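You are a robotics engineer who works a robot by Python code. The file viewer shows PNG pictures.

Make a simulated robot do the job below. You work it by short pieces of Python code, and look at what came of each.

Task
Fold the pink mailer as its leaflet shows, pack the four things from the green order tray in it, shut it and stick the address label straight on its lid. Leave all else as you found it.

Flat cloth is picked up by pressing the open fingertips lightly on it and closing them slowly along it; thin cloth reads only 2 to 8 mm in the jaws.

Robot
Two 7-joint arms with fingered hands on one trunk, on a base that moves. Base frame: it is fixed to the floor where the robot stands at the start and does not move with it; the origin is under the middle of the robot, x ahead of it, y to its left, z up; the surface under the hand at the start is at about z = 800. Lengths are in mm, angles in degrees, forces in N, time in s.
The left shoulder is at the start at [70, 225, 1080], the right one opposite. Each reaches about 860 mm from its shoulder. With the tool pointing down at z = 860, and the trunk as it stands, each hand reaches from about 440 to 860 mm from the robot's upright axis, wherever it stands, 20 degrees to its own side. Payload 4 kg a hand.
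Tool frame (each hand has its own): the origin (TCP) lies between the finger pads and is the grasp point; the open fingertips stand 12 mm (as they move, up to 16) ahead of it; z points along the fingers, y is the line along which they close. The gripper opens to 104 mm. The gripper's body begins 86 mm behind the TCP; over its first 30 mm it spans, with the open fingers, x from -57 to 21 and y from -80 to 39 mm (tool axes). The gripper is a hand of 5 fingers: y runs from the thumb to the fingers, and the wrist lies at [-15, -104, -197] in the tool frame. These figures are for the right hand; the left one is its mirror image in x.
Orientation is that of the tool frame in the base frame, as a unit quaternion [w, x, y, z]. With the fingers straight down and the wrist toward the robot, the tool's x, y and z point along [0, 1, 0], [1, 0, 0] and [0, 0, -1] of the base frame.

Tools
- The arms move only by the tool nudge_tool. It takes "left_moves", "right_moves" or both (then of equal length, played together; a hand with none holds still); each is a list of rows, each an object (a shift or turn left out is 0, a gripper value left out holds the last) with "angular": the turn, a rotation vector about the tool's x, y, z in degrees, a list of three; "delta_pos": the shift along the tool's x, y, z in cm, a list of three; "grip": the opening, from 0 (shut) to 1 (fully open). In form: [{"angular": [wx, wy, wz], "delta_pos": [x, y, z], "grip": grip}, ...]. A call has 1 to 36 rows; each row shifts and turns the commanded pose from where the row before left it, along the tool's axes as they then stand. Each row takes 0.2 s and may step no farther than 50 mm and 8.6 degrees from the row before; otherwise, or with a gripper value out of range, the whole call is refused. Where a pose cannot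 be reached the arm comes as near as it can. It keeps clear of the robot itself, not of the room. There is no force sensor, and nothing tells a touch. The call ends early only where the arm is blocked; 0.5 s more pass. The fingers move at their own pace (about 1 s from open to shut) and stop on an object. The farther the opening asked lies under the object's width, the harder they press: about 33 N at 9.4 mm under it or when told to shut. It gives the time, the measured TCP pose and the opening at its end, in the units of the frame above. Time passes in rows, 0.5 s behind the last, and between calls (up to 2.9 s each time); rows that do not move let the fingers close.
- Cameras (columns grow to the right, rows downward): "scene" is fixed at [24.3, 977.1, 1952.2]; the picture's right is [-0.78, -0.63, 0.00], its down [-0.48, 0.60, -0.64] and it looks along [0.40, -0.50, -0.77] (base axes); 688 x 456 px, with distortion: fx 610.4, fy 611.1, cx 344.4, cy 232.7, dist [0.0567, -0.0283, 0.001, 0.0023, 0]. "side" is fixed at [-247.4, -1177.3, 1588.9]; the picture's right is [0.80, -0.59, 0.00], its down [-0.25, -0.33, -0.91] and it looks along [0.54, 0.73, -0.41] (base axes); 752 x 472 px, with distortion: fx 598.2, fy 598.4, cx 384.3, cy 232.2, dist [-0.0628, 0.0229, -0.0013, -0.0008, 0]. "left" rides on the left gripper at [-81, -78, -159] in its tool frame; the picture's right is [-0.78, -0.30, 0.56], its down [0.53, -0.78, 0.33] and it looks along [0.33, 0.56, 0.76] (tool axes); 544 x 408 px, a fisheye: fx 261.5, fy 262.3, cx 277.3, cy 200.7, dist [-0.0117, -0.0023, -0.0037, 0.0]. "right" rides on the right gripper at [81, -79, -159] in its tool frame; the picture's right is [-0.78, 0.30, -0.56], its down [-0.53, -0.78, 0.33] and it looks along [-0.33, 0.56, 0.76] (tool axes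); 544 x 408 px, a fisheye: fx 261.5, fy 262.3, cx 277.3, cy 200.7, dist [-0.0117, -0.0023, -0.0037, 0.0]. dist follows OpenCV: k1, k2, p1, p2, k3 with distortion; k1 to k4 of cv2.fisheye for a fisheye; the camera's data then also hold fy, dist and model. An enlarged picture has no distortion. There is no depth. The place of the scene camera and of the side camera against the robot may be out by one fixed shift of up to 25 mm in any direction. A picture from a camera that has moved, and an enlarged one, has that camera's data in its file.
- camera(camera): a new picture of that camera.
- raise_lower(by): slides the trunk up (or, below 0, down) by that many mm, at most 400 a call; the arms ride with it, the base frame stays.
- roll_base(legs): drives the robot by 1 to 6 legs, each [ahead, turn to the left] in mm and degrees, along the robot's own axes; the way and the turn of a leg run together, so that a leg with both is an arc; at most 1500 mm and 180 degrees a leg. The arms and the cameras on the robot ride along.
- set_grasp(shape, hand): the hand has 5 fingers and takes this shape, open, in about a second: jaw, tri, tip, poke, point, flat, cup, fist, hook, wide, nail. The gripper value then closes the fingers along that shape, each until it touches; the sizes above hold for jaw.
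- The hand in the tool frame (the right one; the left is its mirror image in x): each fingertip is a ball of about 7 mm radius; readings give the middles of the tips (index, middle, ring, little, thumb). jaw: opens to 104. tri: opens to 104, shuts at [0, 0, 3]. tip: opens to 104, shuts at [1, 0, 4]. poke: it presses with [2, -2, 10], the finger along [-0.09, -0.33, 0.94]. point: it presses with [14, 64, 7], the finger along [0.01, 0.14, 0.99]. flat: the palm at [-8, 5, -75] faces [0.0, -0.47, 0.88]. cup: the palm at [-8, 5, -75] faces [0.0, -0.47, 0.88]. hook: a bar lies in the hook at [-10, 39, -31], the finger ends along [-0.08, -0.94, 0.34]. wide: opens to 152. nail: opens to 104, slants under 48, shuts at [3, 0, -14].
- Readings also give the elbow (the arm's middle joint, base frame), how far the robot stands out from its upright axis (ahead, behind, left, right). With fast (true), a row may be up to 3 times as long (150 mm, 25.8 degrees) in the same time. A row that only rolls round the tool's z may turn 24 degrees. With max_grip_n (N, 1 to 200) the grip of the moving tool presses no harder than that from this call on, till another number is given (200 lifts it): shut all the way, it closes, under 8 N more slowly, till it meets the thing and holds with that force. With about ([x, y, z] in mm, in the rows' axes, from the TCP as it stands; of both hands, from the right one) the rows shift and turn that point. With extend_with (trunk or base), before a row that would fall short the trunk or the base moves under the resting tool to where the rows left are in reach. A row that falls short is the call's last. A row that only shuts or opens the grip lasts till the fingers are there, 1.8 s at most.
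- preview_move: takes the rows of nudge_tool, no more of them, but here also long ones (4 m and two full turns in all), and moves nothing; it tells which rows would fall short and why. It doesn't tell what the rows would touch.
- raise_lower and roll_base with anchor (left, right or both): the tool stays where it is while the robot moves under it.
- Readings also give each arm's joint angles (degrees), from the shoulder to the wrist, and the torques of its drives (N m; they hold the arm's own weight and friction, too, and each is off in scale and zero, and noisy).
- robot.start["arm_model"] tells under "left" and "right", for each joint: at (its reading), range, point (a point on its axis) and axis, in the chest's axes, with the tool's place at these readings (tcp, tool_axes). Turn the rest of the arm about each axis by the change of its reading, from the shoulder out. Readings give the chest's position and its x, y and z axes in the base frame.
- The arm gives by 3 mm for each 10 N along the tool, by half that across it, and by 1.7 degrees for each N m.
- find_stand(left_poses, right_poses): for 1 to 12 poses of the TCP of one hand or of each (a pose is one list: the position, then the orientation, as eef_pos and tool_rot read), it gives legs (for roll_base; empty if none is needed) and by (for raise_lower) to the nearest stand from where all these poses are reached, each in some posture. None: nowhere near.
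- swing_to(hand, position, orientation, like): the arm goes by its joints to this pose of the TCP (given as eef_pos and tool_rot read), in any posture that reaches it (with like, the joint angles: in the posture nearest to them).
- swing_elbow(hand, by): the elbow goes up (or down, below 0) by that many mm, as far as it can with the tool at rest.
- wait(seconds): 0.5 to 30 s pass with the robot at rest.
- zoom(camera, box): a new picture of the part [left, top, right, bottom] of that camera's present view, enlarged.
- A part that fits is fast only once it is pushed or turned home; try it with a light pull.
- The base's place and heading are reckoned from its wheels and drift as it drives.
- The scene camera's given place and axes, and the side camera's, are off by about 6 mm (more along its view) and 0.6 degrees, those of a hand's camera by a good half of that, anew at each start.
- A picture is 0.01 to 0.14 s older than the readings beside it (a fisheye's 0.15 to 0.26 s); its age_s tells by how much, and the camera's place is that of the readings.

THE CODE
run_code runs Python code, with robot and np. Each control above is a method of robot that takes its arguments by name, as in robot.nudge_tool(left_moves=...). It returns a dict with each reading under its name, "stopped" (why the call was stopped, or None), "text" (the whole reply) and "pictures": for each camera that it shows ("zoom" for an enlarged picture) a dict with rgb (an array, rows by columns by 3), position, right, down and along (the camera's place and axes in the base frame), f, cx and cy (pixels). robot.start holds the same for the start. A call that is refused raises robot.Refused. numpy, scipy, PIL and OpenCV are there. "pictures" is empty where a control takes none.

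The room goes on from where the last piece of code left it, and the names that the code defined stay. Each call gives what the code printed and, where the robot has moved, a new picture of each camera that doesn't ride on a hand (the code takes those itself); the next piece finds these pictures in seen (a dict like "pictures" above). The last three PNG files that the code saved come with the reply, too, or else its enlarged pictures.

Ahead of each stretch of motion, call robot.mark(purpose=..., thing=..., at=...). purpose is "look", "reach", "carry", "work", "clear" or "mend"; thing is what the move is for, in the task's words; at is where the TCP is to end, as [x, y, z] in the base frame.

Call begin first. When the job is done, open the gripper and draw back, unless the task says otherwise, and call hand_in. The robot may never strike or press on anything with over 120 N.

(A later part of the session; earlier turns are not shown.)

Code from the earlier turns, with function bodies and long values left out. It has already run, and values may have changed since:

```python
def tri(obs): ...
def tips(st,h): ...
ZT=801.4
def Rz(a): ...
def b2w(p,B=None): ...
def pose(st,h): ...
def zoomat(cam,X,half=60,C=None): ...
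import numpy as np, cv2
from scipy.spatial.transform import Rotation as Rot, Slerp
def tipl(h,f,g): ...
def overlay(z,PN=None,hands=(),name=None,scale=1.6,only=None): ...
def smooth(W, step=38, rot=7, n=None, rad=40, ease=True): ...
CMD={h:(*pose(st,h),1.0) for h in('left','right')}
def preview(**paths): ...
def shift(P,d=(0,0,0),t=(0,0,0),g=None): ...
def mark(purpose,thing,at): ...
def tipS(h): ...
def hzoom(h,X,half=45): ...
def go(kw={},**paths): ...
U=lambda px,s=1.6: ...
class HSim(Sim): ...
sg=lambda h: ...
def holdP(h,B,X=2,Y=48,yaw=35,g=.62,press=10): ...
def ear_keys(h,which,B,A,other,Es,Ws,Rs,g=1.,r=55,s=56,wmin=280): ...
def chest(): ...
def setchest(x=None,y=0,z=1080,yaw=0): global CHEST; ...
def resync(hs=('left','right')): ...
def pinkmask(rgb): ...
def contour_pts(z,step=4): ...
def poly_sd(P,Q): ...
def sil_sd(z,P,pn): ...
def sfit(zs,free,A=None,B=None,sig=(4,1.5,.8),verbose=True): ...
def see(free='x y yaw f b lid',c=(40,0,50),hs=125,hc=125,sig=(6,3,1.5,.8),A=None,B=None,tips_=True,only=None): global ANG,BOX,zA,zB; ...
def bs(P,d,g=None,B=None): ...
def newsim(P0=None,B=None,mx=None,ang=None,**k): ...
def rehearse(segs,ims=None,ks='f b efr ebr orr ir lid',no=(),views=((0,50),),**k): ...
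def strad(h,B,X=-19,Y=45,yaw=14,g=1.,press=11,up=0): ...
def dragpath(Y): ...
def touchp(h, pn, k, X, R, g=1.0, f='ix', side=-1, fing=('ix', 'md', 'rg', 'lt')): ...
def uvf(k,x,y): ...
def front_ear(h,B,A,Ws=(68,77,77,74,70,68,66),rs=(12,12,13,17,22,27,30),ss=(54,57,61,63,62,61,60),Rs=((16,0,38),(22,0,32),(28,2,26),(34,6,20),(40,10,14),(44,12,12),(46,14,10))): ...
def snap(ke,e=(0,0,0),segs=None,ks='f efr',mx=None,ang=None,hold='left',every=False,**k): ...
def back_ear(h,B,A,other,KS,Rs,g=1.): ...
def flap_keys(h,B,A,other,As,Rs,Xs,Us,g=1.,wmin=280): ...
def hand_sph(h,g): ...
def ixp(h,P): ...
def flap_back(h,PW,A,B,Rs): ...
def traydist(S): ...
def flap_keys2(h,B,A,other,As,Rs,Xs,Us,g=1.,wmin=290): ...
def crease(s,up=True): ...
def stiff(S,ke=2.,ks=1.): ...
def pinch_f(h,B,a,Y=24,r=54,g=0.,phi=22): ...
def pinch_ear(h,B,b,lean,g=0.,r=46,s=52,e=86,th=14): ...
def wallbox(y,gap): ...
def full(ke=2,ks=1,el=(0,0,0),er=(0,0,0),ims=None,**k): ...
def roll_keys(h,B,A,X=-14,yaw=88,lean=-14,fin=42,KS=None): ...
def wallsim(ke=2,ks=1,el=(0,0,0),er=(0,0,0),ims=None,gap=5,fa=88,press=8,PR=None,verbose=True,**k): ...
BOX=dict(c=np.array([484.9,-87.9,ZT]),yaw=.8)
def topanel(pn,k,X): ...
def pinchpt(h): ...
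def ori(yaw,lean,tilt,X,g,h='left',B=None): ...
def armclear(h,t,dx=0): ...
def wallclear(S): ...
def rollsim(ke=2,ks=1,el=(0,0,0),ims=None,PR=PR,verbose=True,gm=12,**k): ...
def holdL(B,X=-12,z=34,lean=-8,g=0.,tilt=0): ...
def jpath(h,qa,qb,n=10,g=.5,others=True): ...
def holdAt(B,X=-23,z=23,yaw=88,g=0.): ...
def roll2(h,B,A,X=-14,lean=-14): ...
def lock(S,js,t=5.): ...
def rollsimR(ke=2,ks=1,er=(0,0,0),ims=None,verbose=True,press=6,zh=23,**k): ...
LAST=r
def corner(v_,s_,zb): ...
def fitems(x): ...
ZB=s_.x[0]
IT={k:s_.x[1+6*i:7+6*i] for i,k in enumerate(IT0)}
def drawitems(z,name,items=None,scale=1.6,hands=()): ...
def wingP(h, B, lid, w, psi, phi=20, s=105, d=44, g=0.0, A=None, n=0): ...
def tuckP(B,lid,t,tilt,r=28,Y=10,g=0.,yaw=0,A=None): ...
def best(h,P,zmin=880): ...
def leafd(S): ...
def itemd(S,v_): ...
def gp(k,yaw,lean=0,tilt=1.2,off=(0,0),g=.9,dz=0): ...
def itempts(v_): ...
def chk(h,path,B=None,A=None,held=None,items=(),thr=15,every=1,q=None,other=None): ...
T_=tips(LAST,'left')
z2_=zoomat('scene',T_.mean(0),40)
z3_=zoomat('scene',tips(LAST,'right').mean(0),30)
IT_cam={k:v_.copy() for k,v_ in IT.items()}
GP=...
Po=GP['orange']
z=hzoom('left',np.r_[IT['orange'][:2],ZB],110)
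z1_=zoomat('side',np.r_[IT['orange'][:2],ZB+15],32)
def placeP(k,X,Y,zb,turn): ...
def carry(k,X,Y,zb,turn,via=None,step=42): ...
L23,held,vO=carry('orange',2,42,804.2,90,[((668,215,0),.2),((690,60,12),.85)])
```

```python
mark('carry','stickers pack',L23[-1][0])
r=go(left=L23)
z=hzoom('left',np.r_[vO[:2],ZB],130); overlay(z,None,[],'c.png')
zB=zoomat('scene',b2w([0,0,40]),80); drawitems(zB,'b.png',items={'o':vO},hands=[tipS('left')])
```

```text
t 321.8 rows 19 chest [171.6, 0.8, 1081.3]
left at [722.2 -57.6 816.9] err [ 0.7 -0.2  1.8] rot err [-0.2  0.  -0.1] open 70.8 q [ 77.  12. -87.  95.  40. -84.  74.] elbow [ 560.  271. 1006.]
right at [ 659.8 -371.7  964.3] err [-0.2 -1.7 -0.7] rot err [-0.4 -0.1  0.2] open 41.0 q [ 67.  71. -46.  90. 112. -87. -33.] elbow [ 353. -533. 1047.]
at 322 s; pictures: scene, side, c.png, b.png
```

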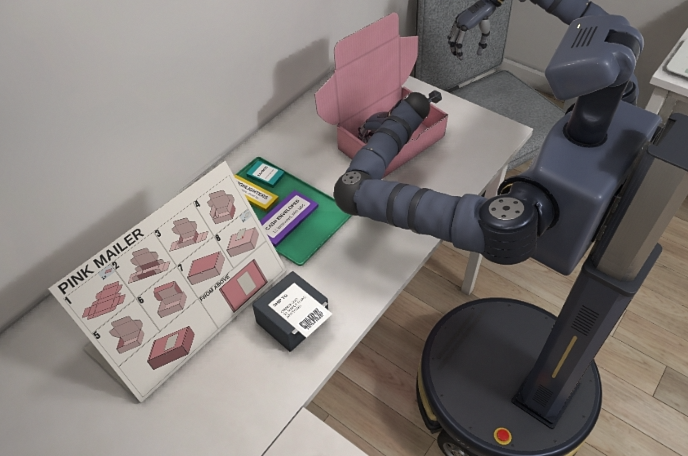

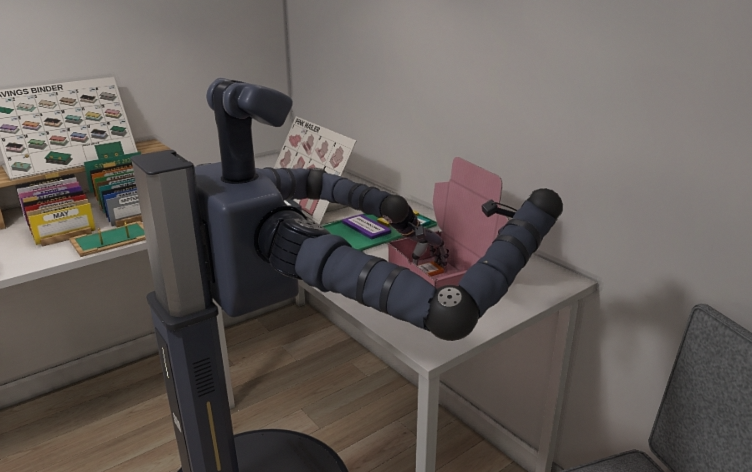

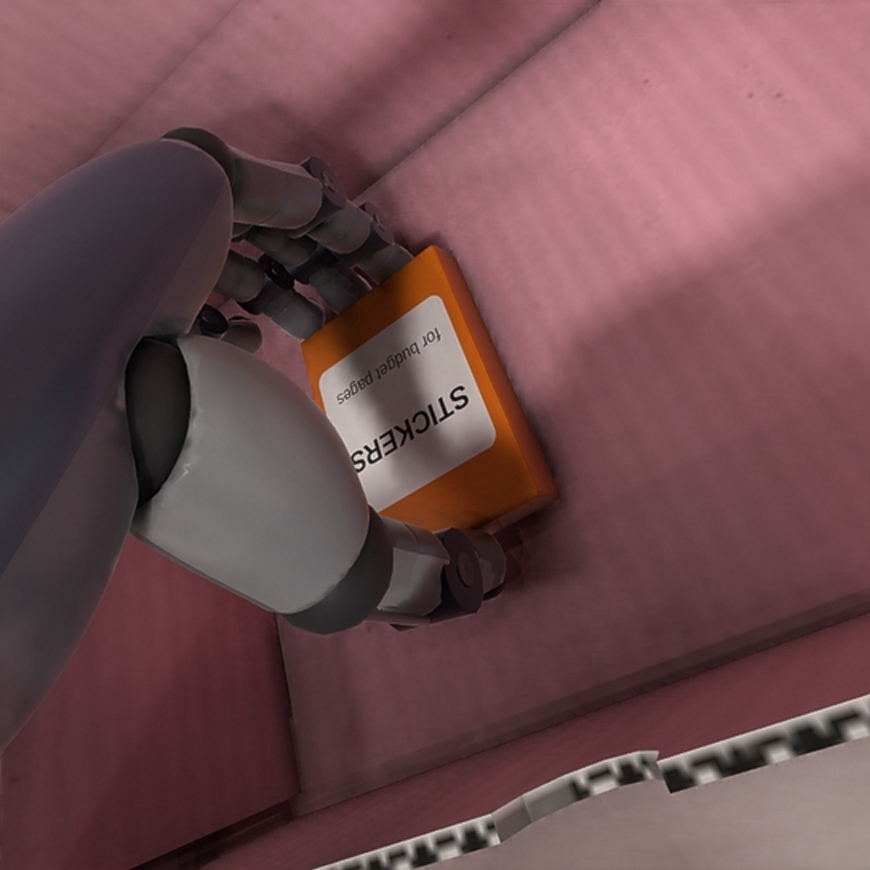

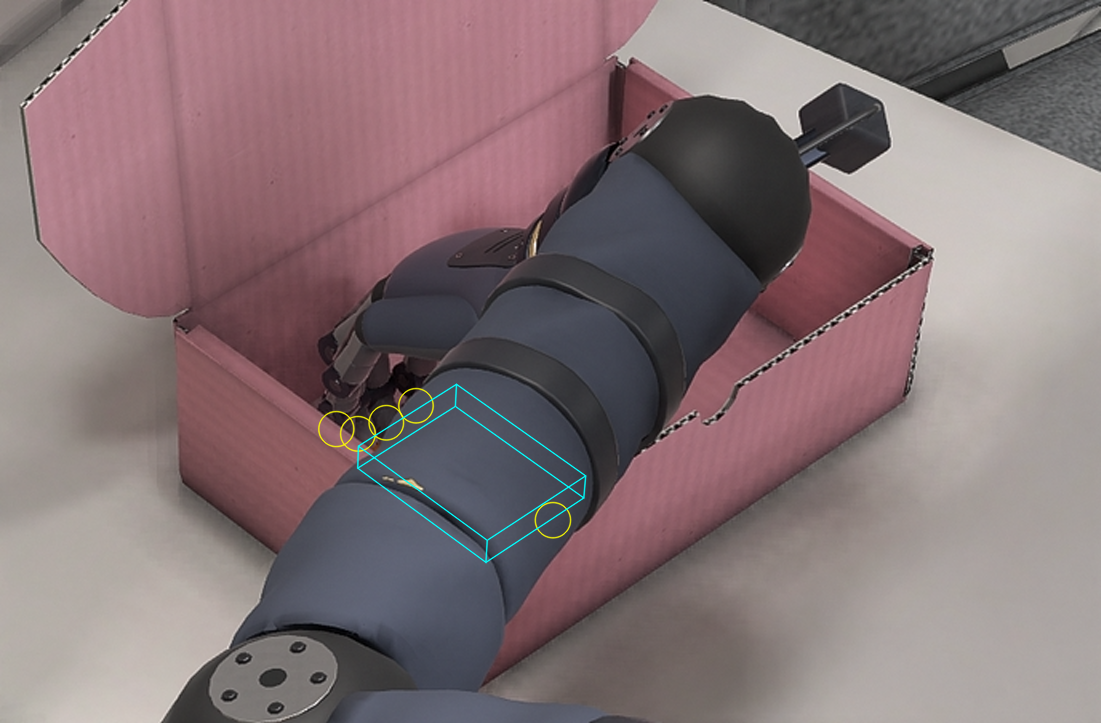

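```python
def nextreach(k,g,via,h0=30,step=44):
    P0=shift(CMD['left'],(0,0,1),g=g); Pg=GP[k]; Ppre=shift(Pg,(0,0,h0))
    sl=Slerp([0,1],Rot.from_matrix([P0[1],Pg[1]]))
    W=[P0,(np.r_[P0[0][:2],ZT+128],P0[1],g)]+[(np.array(p,float),sl(t).as_matrix(),g+(Pg[2]-g)*min(1,t*1.2)) for p,t in via]+[shift(Pg,(0,0,h0+40)),Ppre]
    return [P0]+smooth(W,step=step,rot=8,rad=38)
L24=nextreach('teal',.87,[((722,110,932),.45),((790,205,915),.9)])
chk('left',L24,items=['purple','yellow','teal'],thr=25)
rp=preview(left=L24)
if 'every row' in rp['text']:
    mark('reach','savings cards pack',L24[-1][0])
    r=go(left=L24)
    zT=zoomat('scene',[905,225,825],40); drawitems(zT,'a.png',items=IT_cam,hands=[tipS('left')])
    zS=zoomat('side',[905,225,830],32); drawitems(zS,'b.png',items=IT_cam,hands=[tipS('left')])
    z=hzoom('left',np.r_[IT['teal'][:2],ZB],110); overlay(z,None,[],'c.png')
```

```text
0 [722 -57 816] 0.87 ['base:ixT 1', 'f:th 20', 'b:md 16', 'lid:md 24', 'table:ixT 4']  {} leaf 173 {}  461 [ 78  11 -88  95  41 -84  75] 
1 [722 -57 837] 0.87 ['base:ixT 22', 'f:th 21', 'b:md 18', 'lid:md 19']  {} leaf 176 {}  459 [ 80  12 -87  96  44 -85  75] 
2 [722 -57 878] 0.87 ['f:thT 24', 'b:md 23', 'lid:md 22']  {} leaf 184 {}  456 [ 86  12 -86  96  49 -86  75] 
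3 [722 -47 917] 0.87 []  {} leaf 190 {}  452 [ 91  13 -85  98  54 -88  74] 
4 [722 -10 930] 0.88 []  {} leaf 187 {}  433 [ 94  19 -86 102  57 -87  75] 
5 [722  32 931] 0.89 []  {} leaf 189 {}  415 [ 95  26 -88 107  58 -85  76] 
6 [722  73 931] 0.9 []  {} leaf 200 {}  399 [ 96  33 -89 110  59 -84  76] 
7 [730 113 930] 0.92 []  {} leaf 207 {}  394 [ 96  39 -90 111  59 -82  74] 
8 [750 149 925] 0.93 []  {} leaf 199 {}  405 [ 95  43 -90 109  59 -79  72] 
9 [775 181 919] 0.94 []  {} leaf 170 {}  425 [ 94  45 -90 104  59 -76  69] 
10 [808 203 910] 0.95 []  {} leaf 148 {}  456 [ 93  45 -90  96  59 -72  65] 
11 [848 209 899] 0.95 []  {} leaf 134 {}  495 [ 91  40 -89  86  59 -69  61] 
12 [884 211 881] 0.95 []  {} leaf 117 {}  531 [ 88  36 -88  75  59 -65  56] 
13 [897 212 858] 0.95 []  {} leaf 109 {}  545 [ 86  33 -88  71  58 -62  55] 
14 [897 212 846] 0.95 []  {'teal': 19} leaf 106 {}  546 [ 84  33 -87  70  56 -62  56] 
every row is in reach
t 325.3 rows 15 chest [170.6, -0.2, 1079.6]
left at [898.1 211.5 847.2] err [ 0.6 -0.4  1.4] rot err [0.1 0.1 0. ] open 97.1 q [ 78.  32. -76.  70.  50. -66.  51.] elbow [ 526.  382. 1024.]
right at [ 659.9 -371.7  964.2] err [-0.1 -1.7 -0.8] rot err [-0.3 -0.2  0.3] open 41.0 q [ 68.  71. -48.  90. 112. -87. -33.] elbow [ 353. -534. 1046.]
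at 325 s; pictures: scene, side, a.png, b.png, c.png
```

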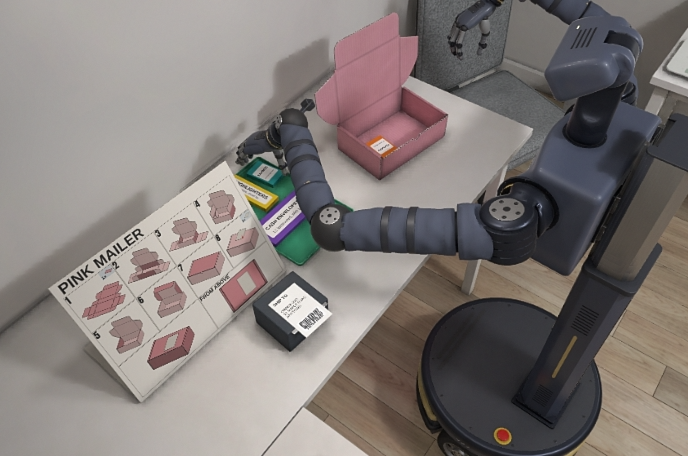

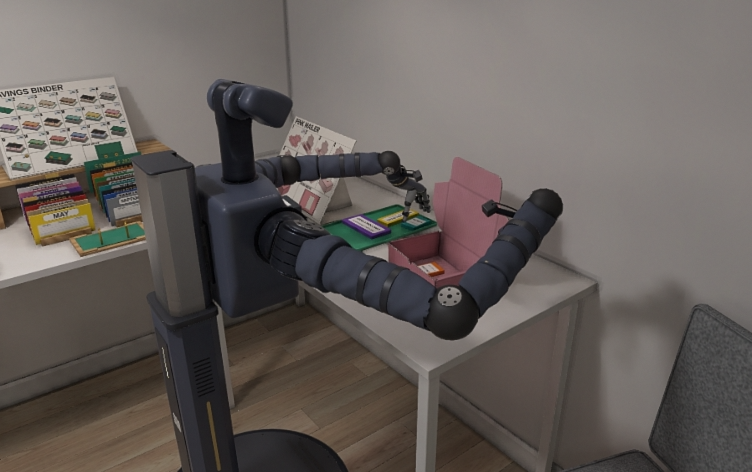

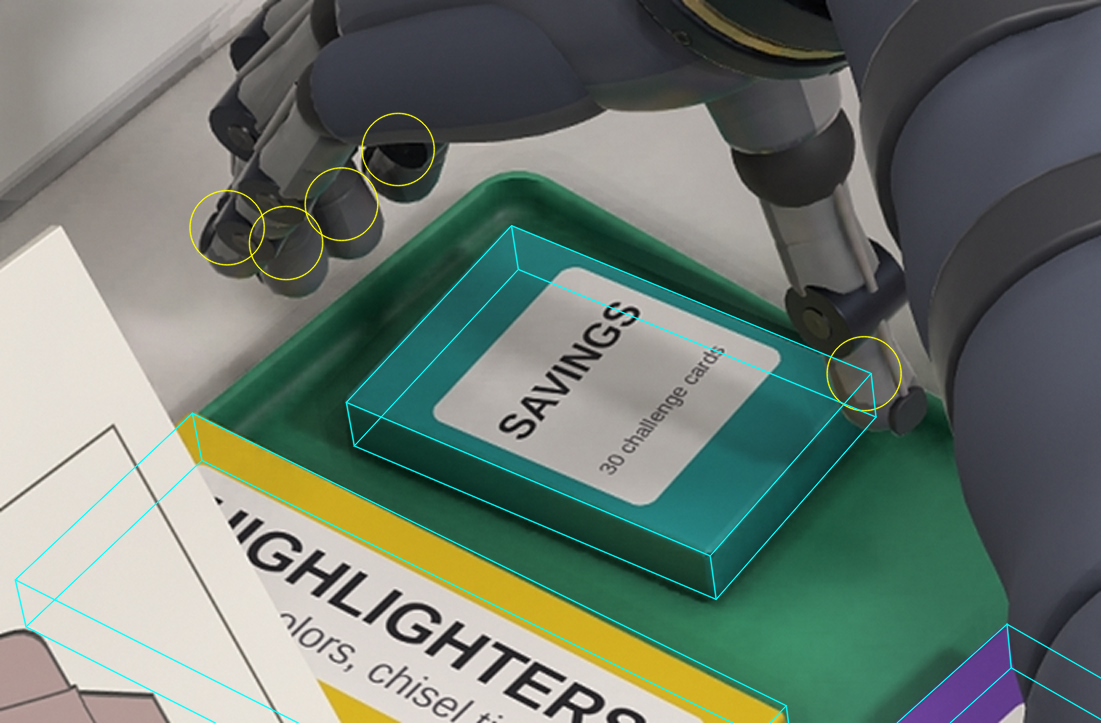

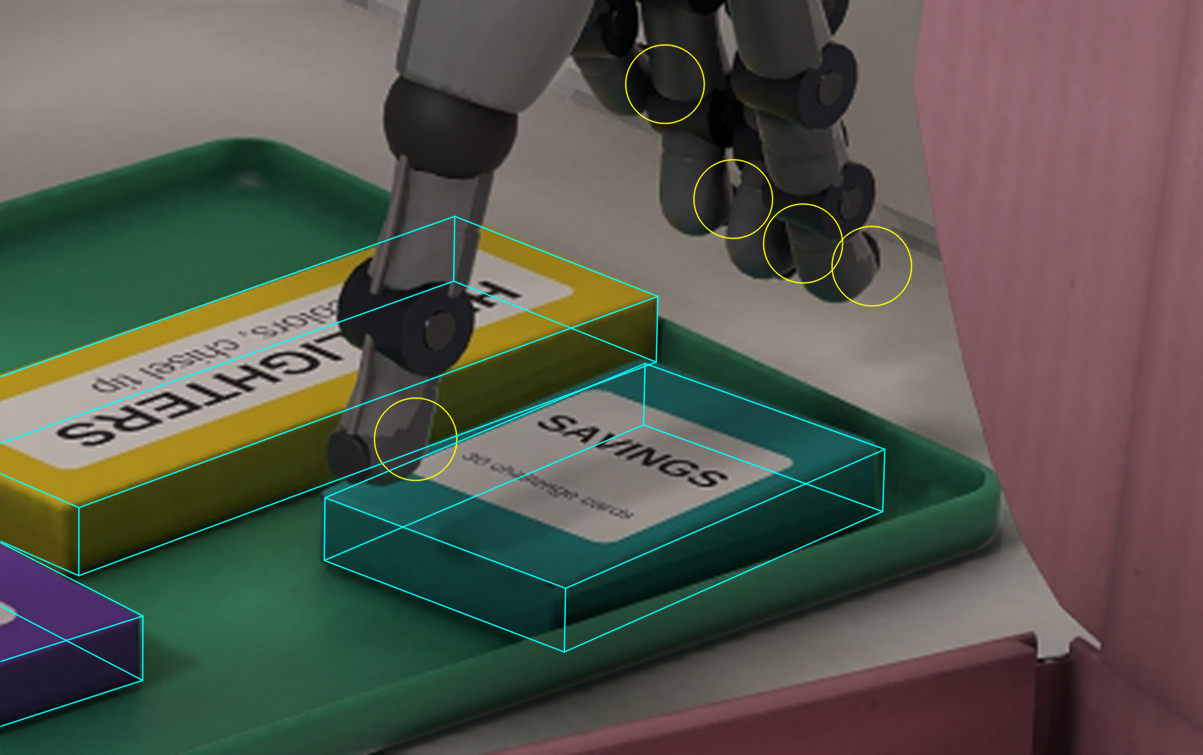

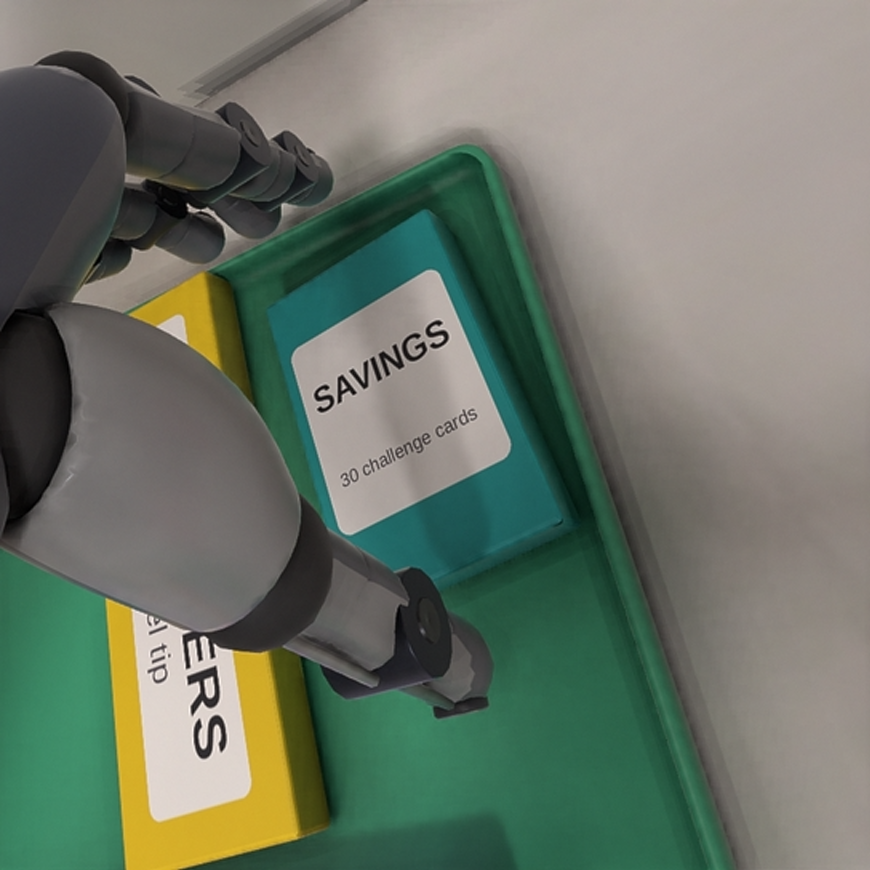

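```python
T_=tips(LAST,'left'); D_=[]
for i,(a_,b_) in {0:((838,262),(408,165)),1:((766,240),(346,222)),2:((698,199),(292,260)),4:((386,445),(875,395))}.items():
    X,e_=tri([(zS,U(a_)),(zT,U(b_))]); D_.append(X-T_[i]); print(i,X.round(1),(X-T_[i]).round(1),e_)
Dm=np.mean(D_,0); print(Dm)
v_=IT_cam['teal']
for i in (0,1,2,4):
    X=T_[i]+Dm; q=(X[:2]-v_[:2])@Rz(v_[2])[:2,:2]; print(i,q.round(1),'gap to pack',round(abs(q[0])-v_[3]/2-7,1),'to rim',round(957-(X[1]-195)*.03-X[0]-7,1))
```

```text
0 [947.7 217.  845.8] [-5.6  2.7  1.1] [0.1 0.1]
1 [946.6 235.1 844.5] [-5.3  3.7  0.7] [0.2 0.2]
2 [944.4 251.2 847.8] [-5.2  3.1  0.4] [0.3 0.3]
4 [837.3 205.1 842.8] [-4.8  2.2 -0.9] [0.2 0.2]
[-5.25  2.94  0.31]
0 [50.  -9.4] gap to pack 1.0 to rim 1.2
1 [51.4  7.7] gap to pack 2.4 to rim 2.1
2 [51.9 24.5] gap to pack 2.8 to rim 3.9
4 [-61.6  -2.7] gap to pack 12.6 to rim 112.8
at 325 s; pictures: none, as the robot has not moved
```

```python
Pg=shift(GP['teal'],(0.3,0,0))
mark('reach','savings cards pack',Pg[0])
r=go(left=[shift(Pg,(0,0,14)),shift(Pg,(0,0,4)),Pg,shift(Pg,g=0.)])
print(tips(LAST,'left').round(1))
z=hzoom('left',np.r_[IT['teal'][:2],ZB],110); overlay(z,None,[],'c.png')
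zS=zoomat('side',[905,225,820],32); drawitems(zS,'b.png',items=IT_cam)
```

```text
t 327.0 rows 4 chest [170.6, 0.0, 1079.7]
left at [899.7 212.9 816.9] err [1.9 1.  1.1] rot err [ 0. -0.  0.] open 90.3 q [ 76.  32. -76.  69.  49. -64.  52.] elbow [ 523.  378. 1012.]
right at [ 659.9 -371.6  964.3] err [-0.1 -1.6 -0.7] rot err [-0.4 -0.   0.3] open 41.0 q [ 68.  71. -48.  90. 112. -87. -33.] elbow [ 353. -534. 1046.]
[[953.7 216.3 814.3]
 [944.4 231.4 813.5]
 [941.8 247.4 817. ]
 [936.  262.6 829.1]
 [847.7 203.9 812.9]]
at 327 s; pictures: scene, side, c.png, b.png
```

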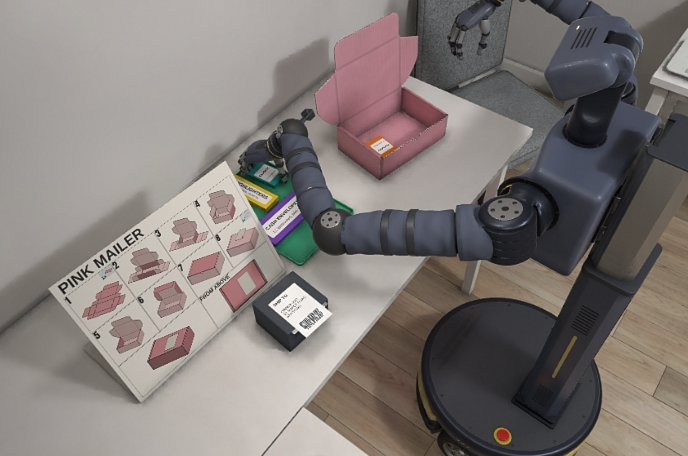

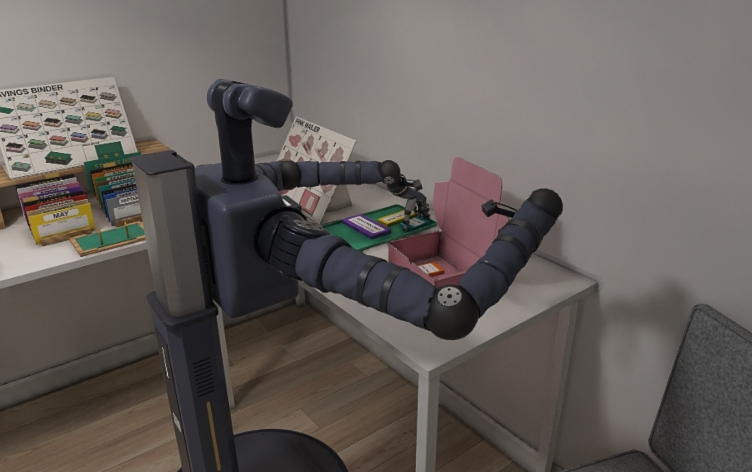

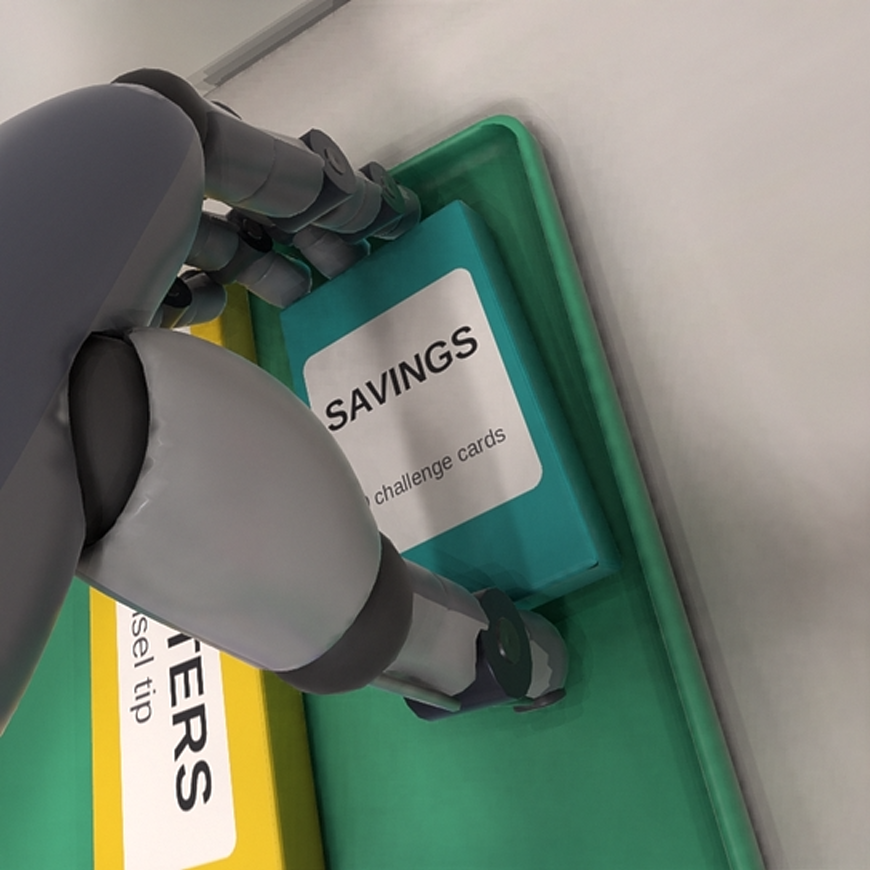

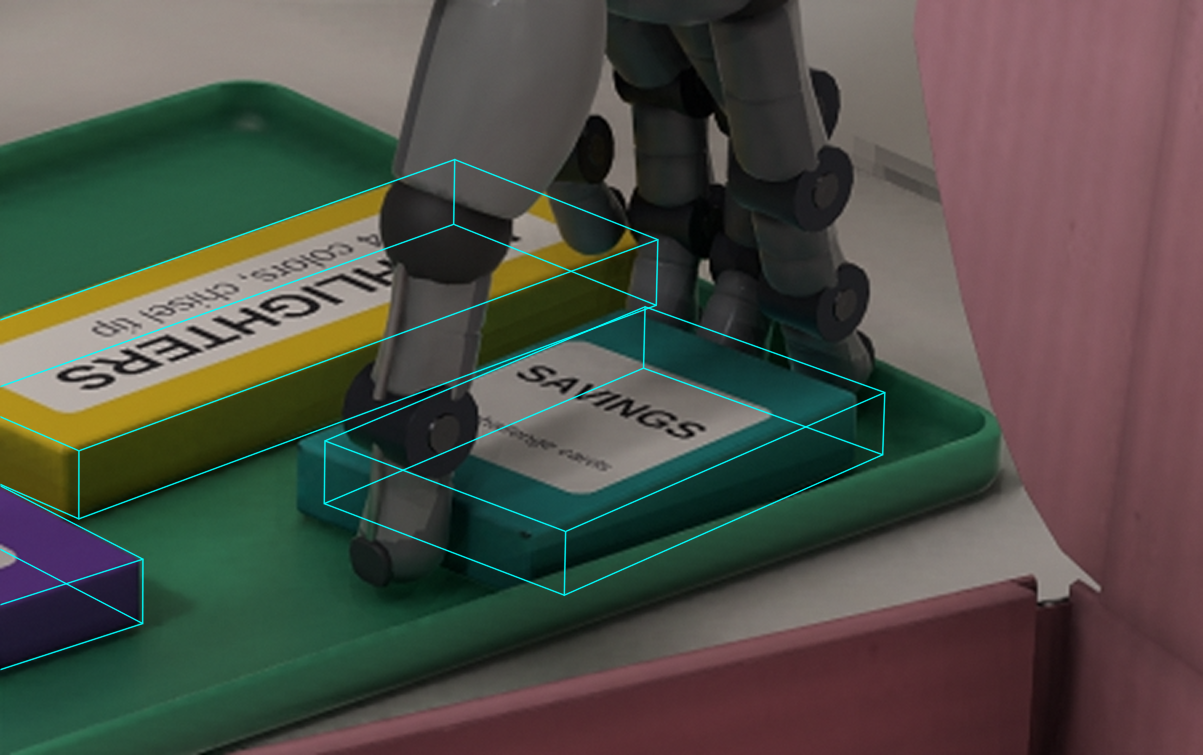

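```python
pGr,_=pose(LAST,'left')
IT['teal'][:2]=IT_cam['teal'][:2]-Dm[:2]+Rz(9.3)[:2,:2]@[-6,0]
L25,held,vT=carry('teal',0,-38,804.2,0,[((800,205,-5),.15),((716,120,5),.6),((712,10,10),.95)])
mark('carry','savings cards pack',L25[-1][0])
r=go(left=[shift(CMD['left'],(0,0,8)),shift(CMD['left'],(0,0,22))])
print(tips(LAST,'left').round(1))
z=hzoom('left',np.r_[IT['teal'][:2],ZB+22],110); overlay(z,None,[],'c.png')
zS=zoomat('side',[905,225,830],32); drawitems(zS,'b.png',items=IT_cam)
```

```text
t 327.9 rows 2 chest [170.7, 0.0, 1079.6]
left at [898.4 211.1 838.3] err [ 0.6 -0.8  0.5] rot err [ 0. -0.  0.] open 88.6 q [ 77.  32. -75.  70.  50. -66.  51.] elbow [ 527.  380. 1022.]
right at [ 660.  -371.6  964.2] err [ 0.  -1.6 -0.8] rot err [-0.3 -0.1  0.3] open 41.0 q [ 68.  71. -48.  90. 112. -87. -33.] elbow [ 353. -534. 1046.]
[[947.7 213.2 833.7]
 [943.1 229.6 834.9]
 [939.9 244.8 837.6]
 [937.7 260.6 851.6]
 [851.4 202.6 833.3]]
at 328 s; pictures: scene, side, c.png, b.png
```

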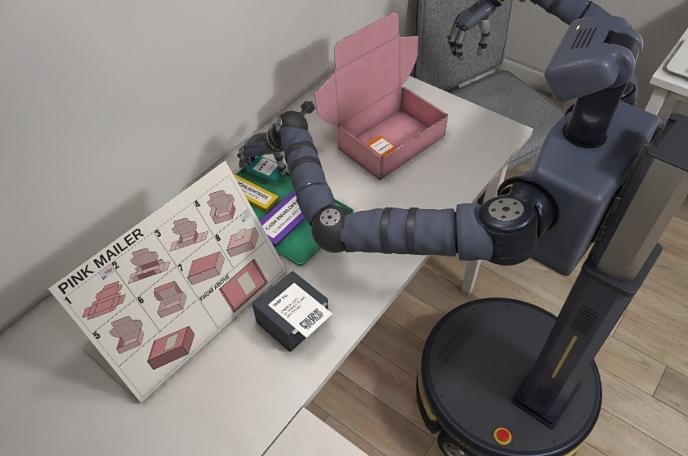

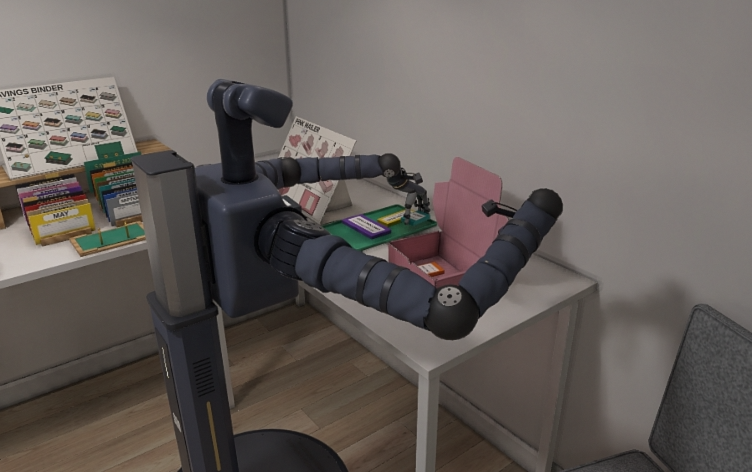

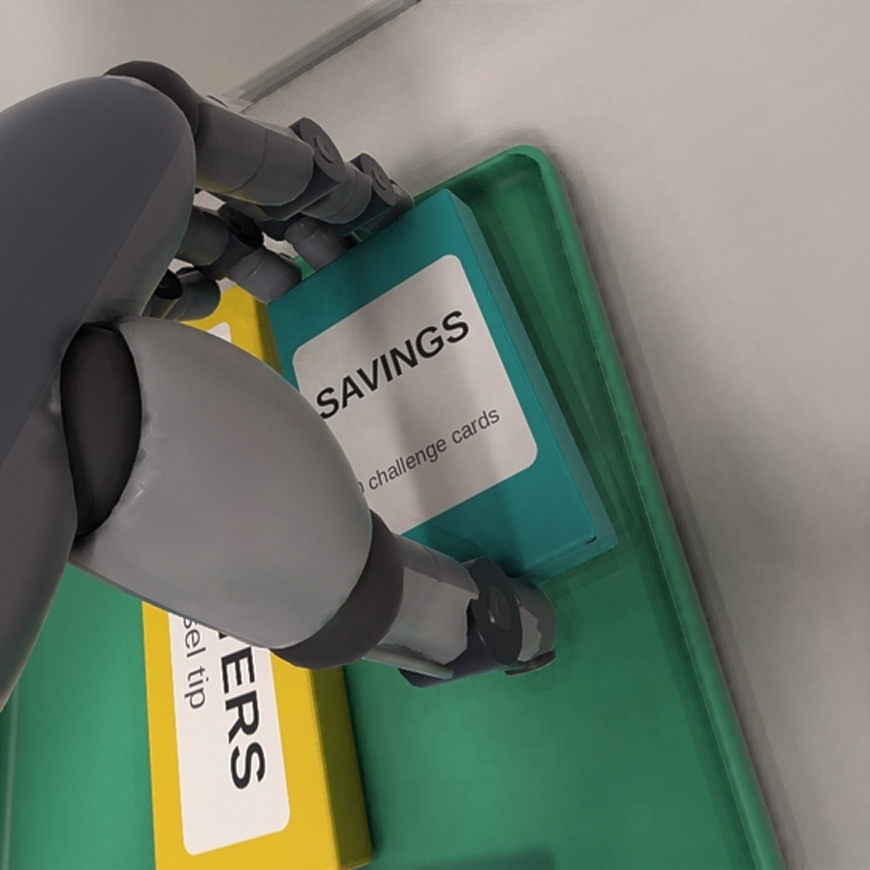

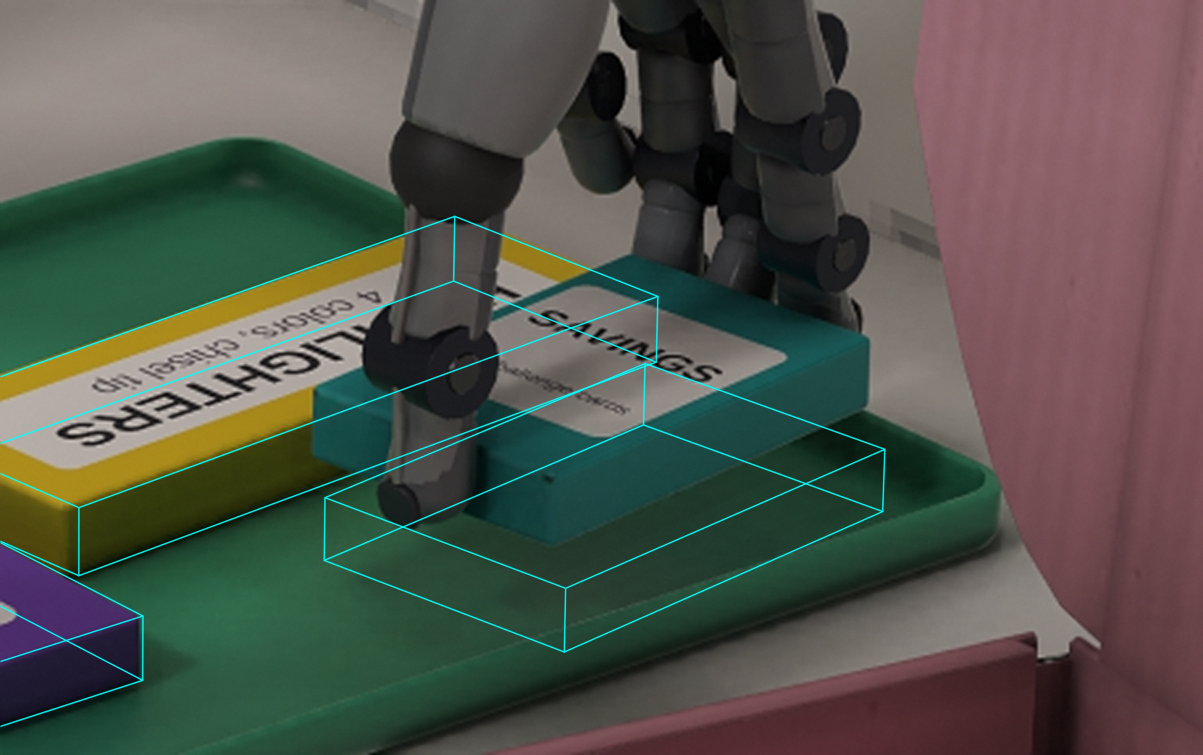

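```python
L25b=[P for i,P in enumerate(L25) if not(i<2 and P[0][2]<CMD['left'][0][2]+8)]
IT['o_in']=vO
chk('left',L25b,held=held,items=['purple','yellow','o_in'],other=[CMD['right']],thr=18)
rp=preview(left=L25b)
if 'every row' in rp['text']:
    r=go(left=L25b)
    z=hzoom('left',np.r_[vT[:2],ZB],130); overlay(z,None,[],'c.png')
    zS=zoomat('side',b2w([0,0,40]),50); drawitems(zS,'b.png',items={'o':vO,'t':vT},hands=[tipS('left')])
```

```text
0 [879 211 868] 0.0 [] [] {} leaf 113 {} 439(cam-md) 527 [ 79  35 -75  77  51 -70  53] 
1 [847 208 889] 0.0 [] [] {} leaf 128 {} 433(cam-md) 494 [ 80  40 -74  86  52 -74  56] 
2 [813 203 907] 0.0 [] [] {} leaf 148 {} 428(cam-md) 461 [ 81  43 -74  95  53 -78  59] 
3 [780 184 917] 0.0 [] [] {} leaf 165 {} 413(cam-md) 431 [ 83  45 -75 103  55 -81  62] 
4 [753 157 921] 0.0 [] [] {} leaf 186 {} 391(cam-ix) 406 [ 84  44 -76 109  55 -82  66] 
5 [728 128 924] 0.0 [] [] {} leaf 196 {} 369(cam-ix) 387 [ 86  43 -78 113  56 -84  69] 
6 [716  91 926] 0.0 [] [] {} leaf 196 {} 340(cam-ix) 384 [ 88  38 -80 114  56 -85  72] 
7 [714  53 928] 0.0 [] [] {} leaf 187 {} 308(cam-ix) 394 [ 90  32 -82 111  57 -84  74] 
8 [712  14 929] 0.0 [] [] {} leaf 182 {} 275(cam-ix) 408 [ 92  26 -84 108  57 -84  76] 
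9 [712 -25 929] 0.0 [] [] {} leaf 186 {} 240(cam-ix) 425 [ 93  20 -86 104  58 -83  78] 
10 [711 -64 928] 0.0 [] [] {} leaf 198 {} 204(cam-ix) 445 [ 95  14 -88  99  58 -83  80] 
11 [ 711 -103  926] 0.0 [] [] {} leaf 218 {} 168(cam-ix) 467 [ 96   7 -89  94  58 -82  81] 
12 [ 711 -132  904] 0.0 [] [] {} leaf 233 {} 137(cam-ix) 485 [ 94   2 -91  89  57 -80  82] 
13 [ 711 -136  866] 0.0 [] [] {} leaf 229 {} 126(cam-ix) 487 [ 91   1 -94  88  53 -78  84] 
14 [ 711 -136  839] 0.0 [] [] {} leaf 224 {} 122(cam-ix) 489 [ 88   1 -96  88  50 -76  85] 
15 [ 711 -136  827] 0.0 ['base:mdT 11', 'table:mdT 14'] ['base:it 12', 'table:it 15'] {'o_in': 17} leaf 222 {} 122(cam-ix) 490 [ 86   1 -96  87  48 -76  86] 
16 [ 711 -136  818] 0.0 ['base:mdT 2', 'table:mdT 5'] ['base:it 3', 'table:it 6'] {'o_in': 10} leaf 220 {} 123(cam-ix) 491 [ 85   1 -96  87  47 -76  85] 
17 [ 711 -136  815] 0.0 ['base:mdT -1', 'table:mdT 2'] ['base:it -0', 'table:it 3'] {'o_in': 8} leaf 219 {} 123(cam-ix) 492 [ 84   1 -96  87  46 -76  85] 
every row is in reach
t 331.8 rows 18 chest [169.5, 0.2, 1083.5]
left at [ 709.4 -135.6  817. ] err [-1.3  0.6  2. ] rot err [-0.1 -0.2  0.1] open 89.3 q [ 76.   1. -87.  87.  39. -82.  79.] elbow [ 563.  209. 1003.]
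right at [ 659.7 -371.6  964.5] err [-0.3 -1.6 -0.5] rot err [-0.2 -0.2  0.2] open 41.0 q [ 67.  71. -46.  90. 112. -87. -33.] elbow [ 351. -533. 1050.]
at 332 s; pictures: scene, side, c.png, b.png
```

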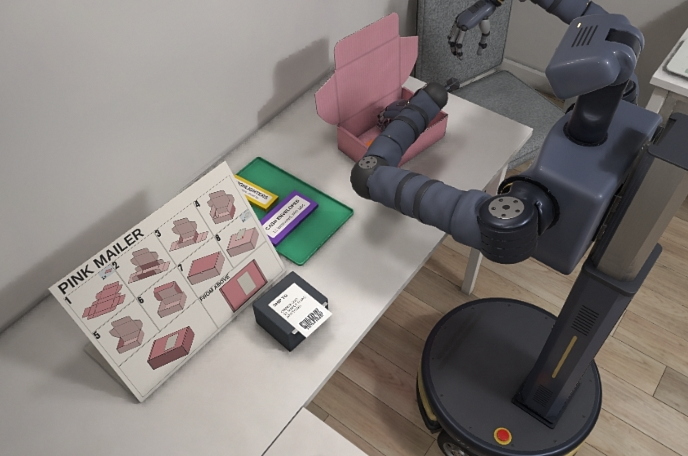

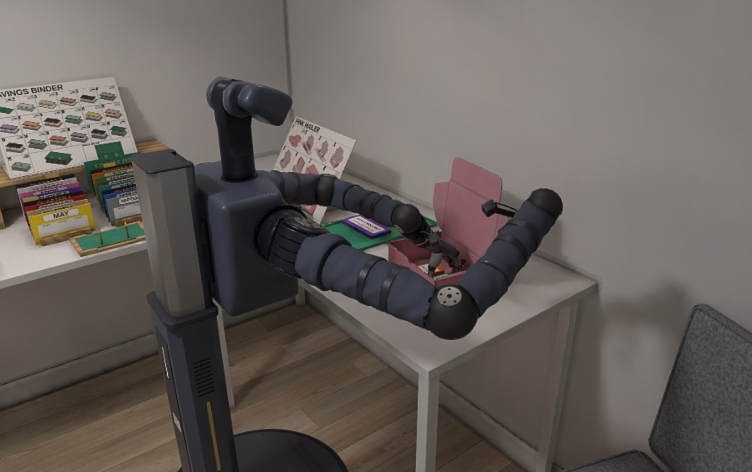

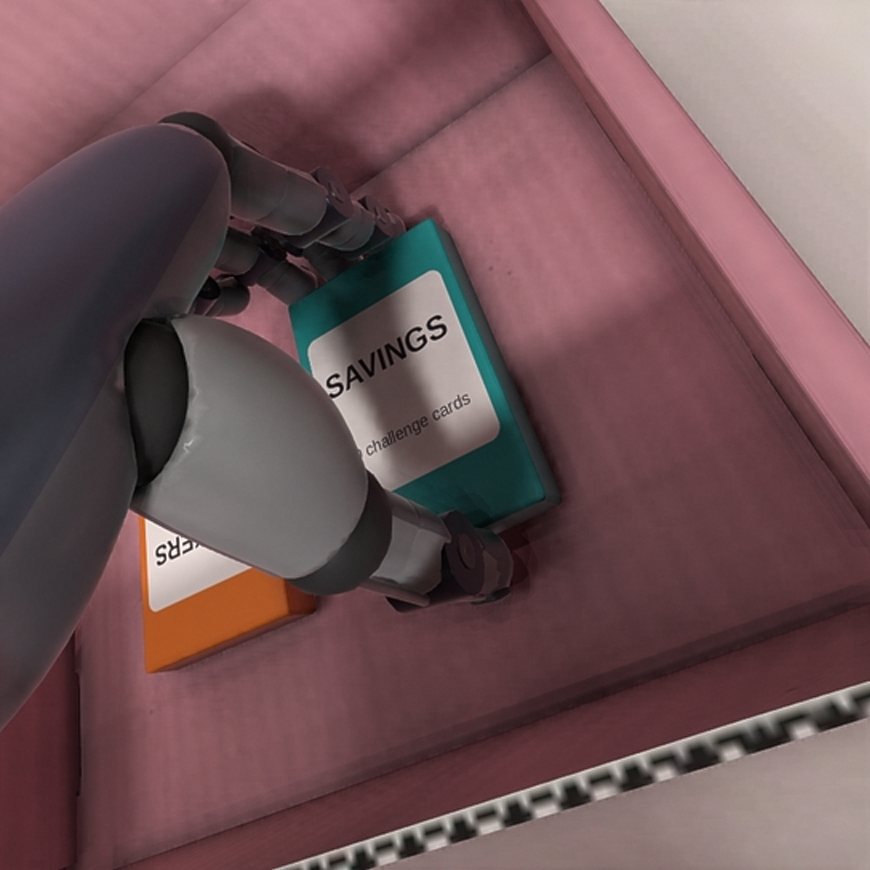

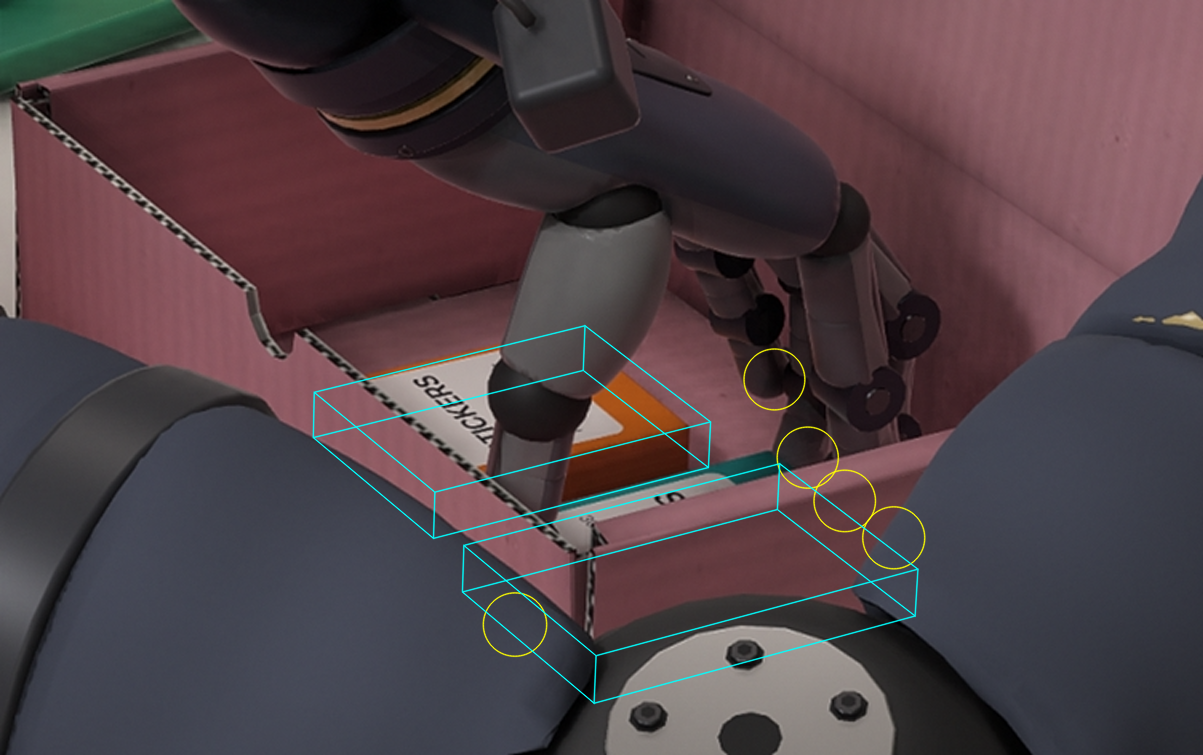

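```python
IT['t_in']=vT
for k in ('yellow','purple'): IT[k][:2]=IT_cam[k][:2]+([5.2,-2.7] if k=='yellow' else [4.2,-1.8])
GP['yellow']=gp('yellow',-90,7,1.6,(-28,0),.72,-.5); GP['purple']=gp('purple',0,2,.8,(0,-10),.97,-.5)
P=GP['yellow']; print(np.array([P[0]+P[1]@tipl('left',f_,.55) for f_ in ('ix','md','rg','lt','th')]).round(1))
L26=nextreach('yellow',.97,[((722,110,935),.35),((770,255,925),.8)])
chk('left',L26,items=['purple','yellow'],thr=25)
rp=preview(left=L26+[GP['yellow']])
```

```text
[[860.7 322.7 814.6]
 [843.9 321.5 812.3]
 [827.  320.7 814.3]
 [810.4 317.9 828.2]
 [862.  250.8 813.2]]
0 [ 711 -136  816] 0.97 ['base:thT 1', 'f:thT 17', 'b:md 11', 'lid:md 21', 'table:thT 4']  {} leaf 212 {}  493 [ 77   1 -87  87  39 -81  79] 
1 [ 711 -136  837] 0.97 ['base:thT 22', 'f:thT 18', 'b:md 13', 'lid:md 16']  {} leaf 214 {}  490 [ 79   1 -87  87  42 -82  79] 
2 [ 711 -136  880] 0.97 ['f:thT 20', 'b:rgT 18', 'lid:md 17']  {} leaf 221 {}  488 [ 84   1 -85  88  47 -84  79] 
3 [ 711 -124  919] 0.96 ['lid:md 23']  {} leaf 224 {}  482 [ 89   3 -84  90  52 -87  80] 
4 [713 -85 931] 0.95 []  {} leaf 211 {}  463 [ 92   8 -86  95  55 -89  85] 
5 [715 -43 932] 0.93 []  {} leaf 202 {}  444 [ 95  13 -89 100  56 -90  92] 
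6 [717   0 932] 0.91 []  {} leaf 201 {}  427 [ 98  19 -92 104  58 -91  97] 
7 [719  42 933] 0.89 []  {} leaf 206 {}  413 [101  24 -95 107  60 -92 102] 
8 [721  84 934] 0.88 []  {} leaf 216 {}  403 [103  29 -98 109  62 -92 106] 
9 [726 121 934] 0.85 []  {} leaf 215 {}  402 [ 105   32 -101  109   63  -93  110] 
10 [734 146 933] 0.83 []  {} leaf 189 {}  410 [ 107   33 -104  108   65  -94  115] 
11 [742 170 931] 0.81 []  {} leaf 165 {}  420 [ 108   33 -106  105   66  -95  119] 
12 [750 193 929] 0.79 []  {} leaf 143 {}  432 [ 109   33 -108  102   68  -97  123] 
13 [757 217 928] 0.77 []  {} leaf 122 {}  446 [ 110   34 -111   99   70  -98  127] 
14 [766 240 925] 0.74 []  {} leaf 101 {}  463 [ 110   33 -112   95   72  -99  130] 
15 [785 258 918] 0.73 []  {} leaf 87 {}  491 [ 108   32 -113   87   73  -99  132] 
16 [815 271 905] 0.72 []  {} leaf 77 {}  532 [ 105   27 -114   75   74  -99  132] 
17 [846 283 884] 0.72 []  {} leaf 67 {}  575 [ 100   22 -113   59   74  -98  131] 
18 [858 287 859] 0.72 []  {} leaf 64 {}  593 [  96   19 -112   52   72  -97  130] 
19 [858 287 847] 0.72 []  {'yellow': 22} leaf 64 {}  594 [  94   19 -110   51   71  -97  130] 
every row is in reach
at 332 s; pictures: scene, side
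```

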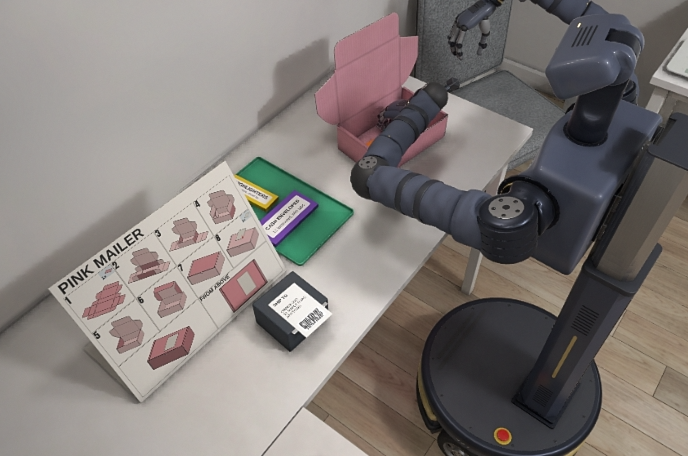

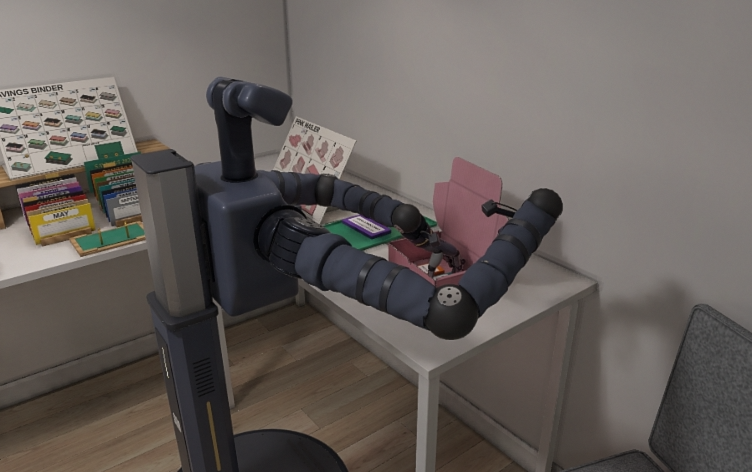

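```python
Pg=GP['yellow']
mark('reach','highlighters pack',Pg[0])
r=go(left=L26+[shift(Pg,(0,0,14)),shift(Pg,(0,0,3)),Pg,shift(Pg,g=0.)])
print(tips(LAST,'left').round(1))
z=hzoom('left',np.r_[IT['yellow'][:2],ZB],130); overlay(z,None,[],'c.png')
zS=zoomat('side',[870,290,820],36); drawitems(zS,'a.png',items=IT_cam)
zB=zoomat('scene',b2w([0,0,30]),80); drawitems(zB,'b.png',items={'o':vO,'t':vT})
```

```text
t 343.6 rows 24 chest [170.2, 0.2, 1078.2]
left at [857.9 286.4 816.8] err [-0.1 -0.7  0.2] rot err [ 0.2  0.2 -0.1] open 43.4 q [  90.   19. -106.   50.   66.  -97.  130.] elbow [ 559.  310. 1070.]
right at [ 659.8 -371.6  964.3] err [-0.2 -1.6 -0.7] rot err [-0.2 -0.2  0.2] open 41.0 q [ 67.  71. -46.  90. 112. -88. -33.] elbow [ 354. -533. 1047.]
[[861.6 315.  814.5]
 [844.7 313.5 812.6]
 [826.7 311.6 814.6]
 [812.8 305.8 823.9]
 [861.2 254.  812.4]]
at 344 s; pictures: scene, side, c.png, a.png, b.png
```

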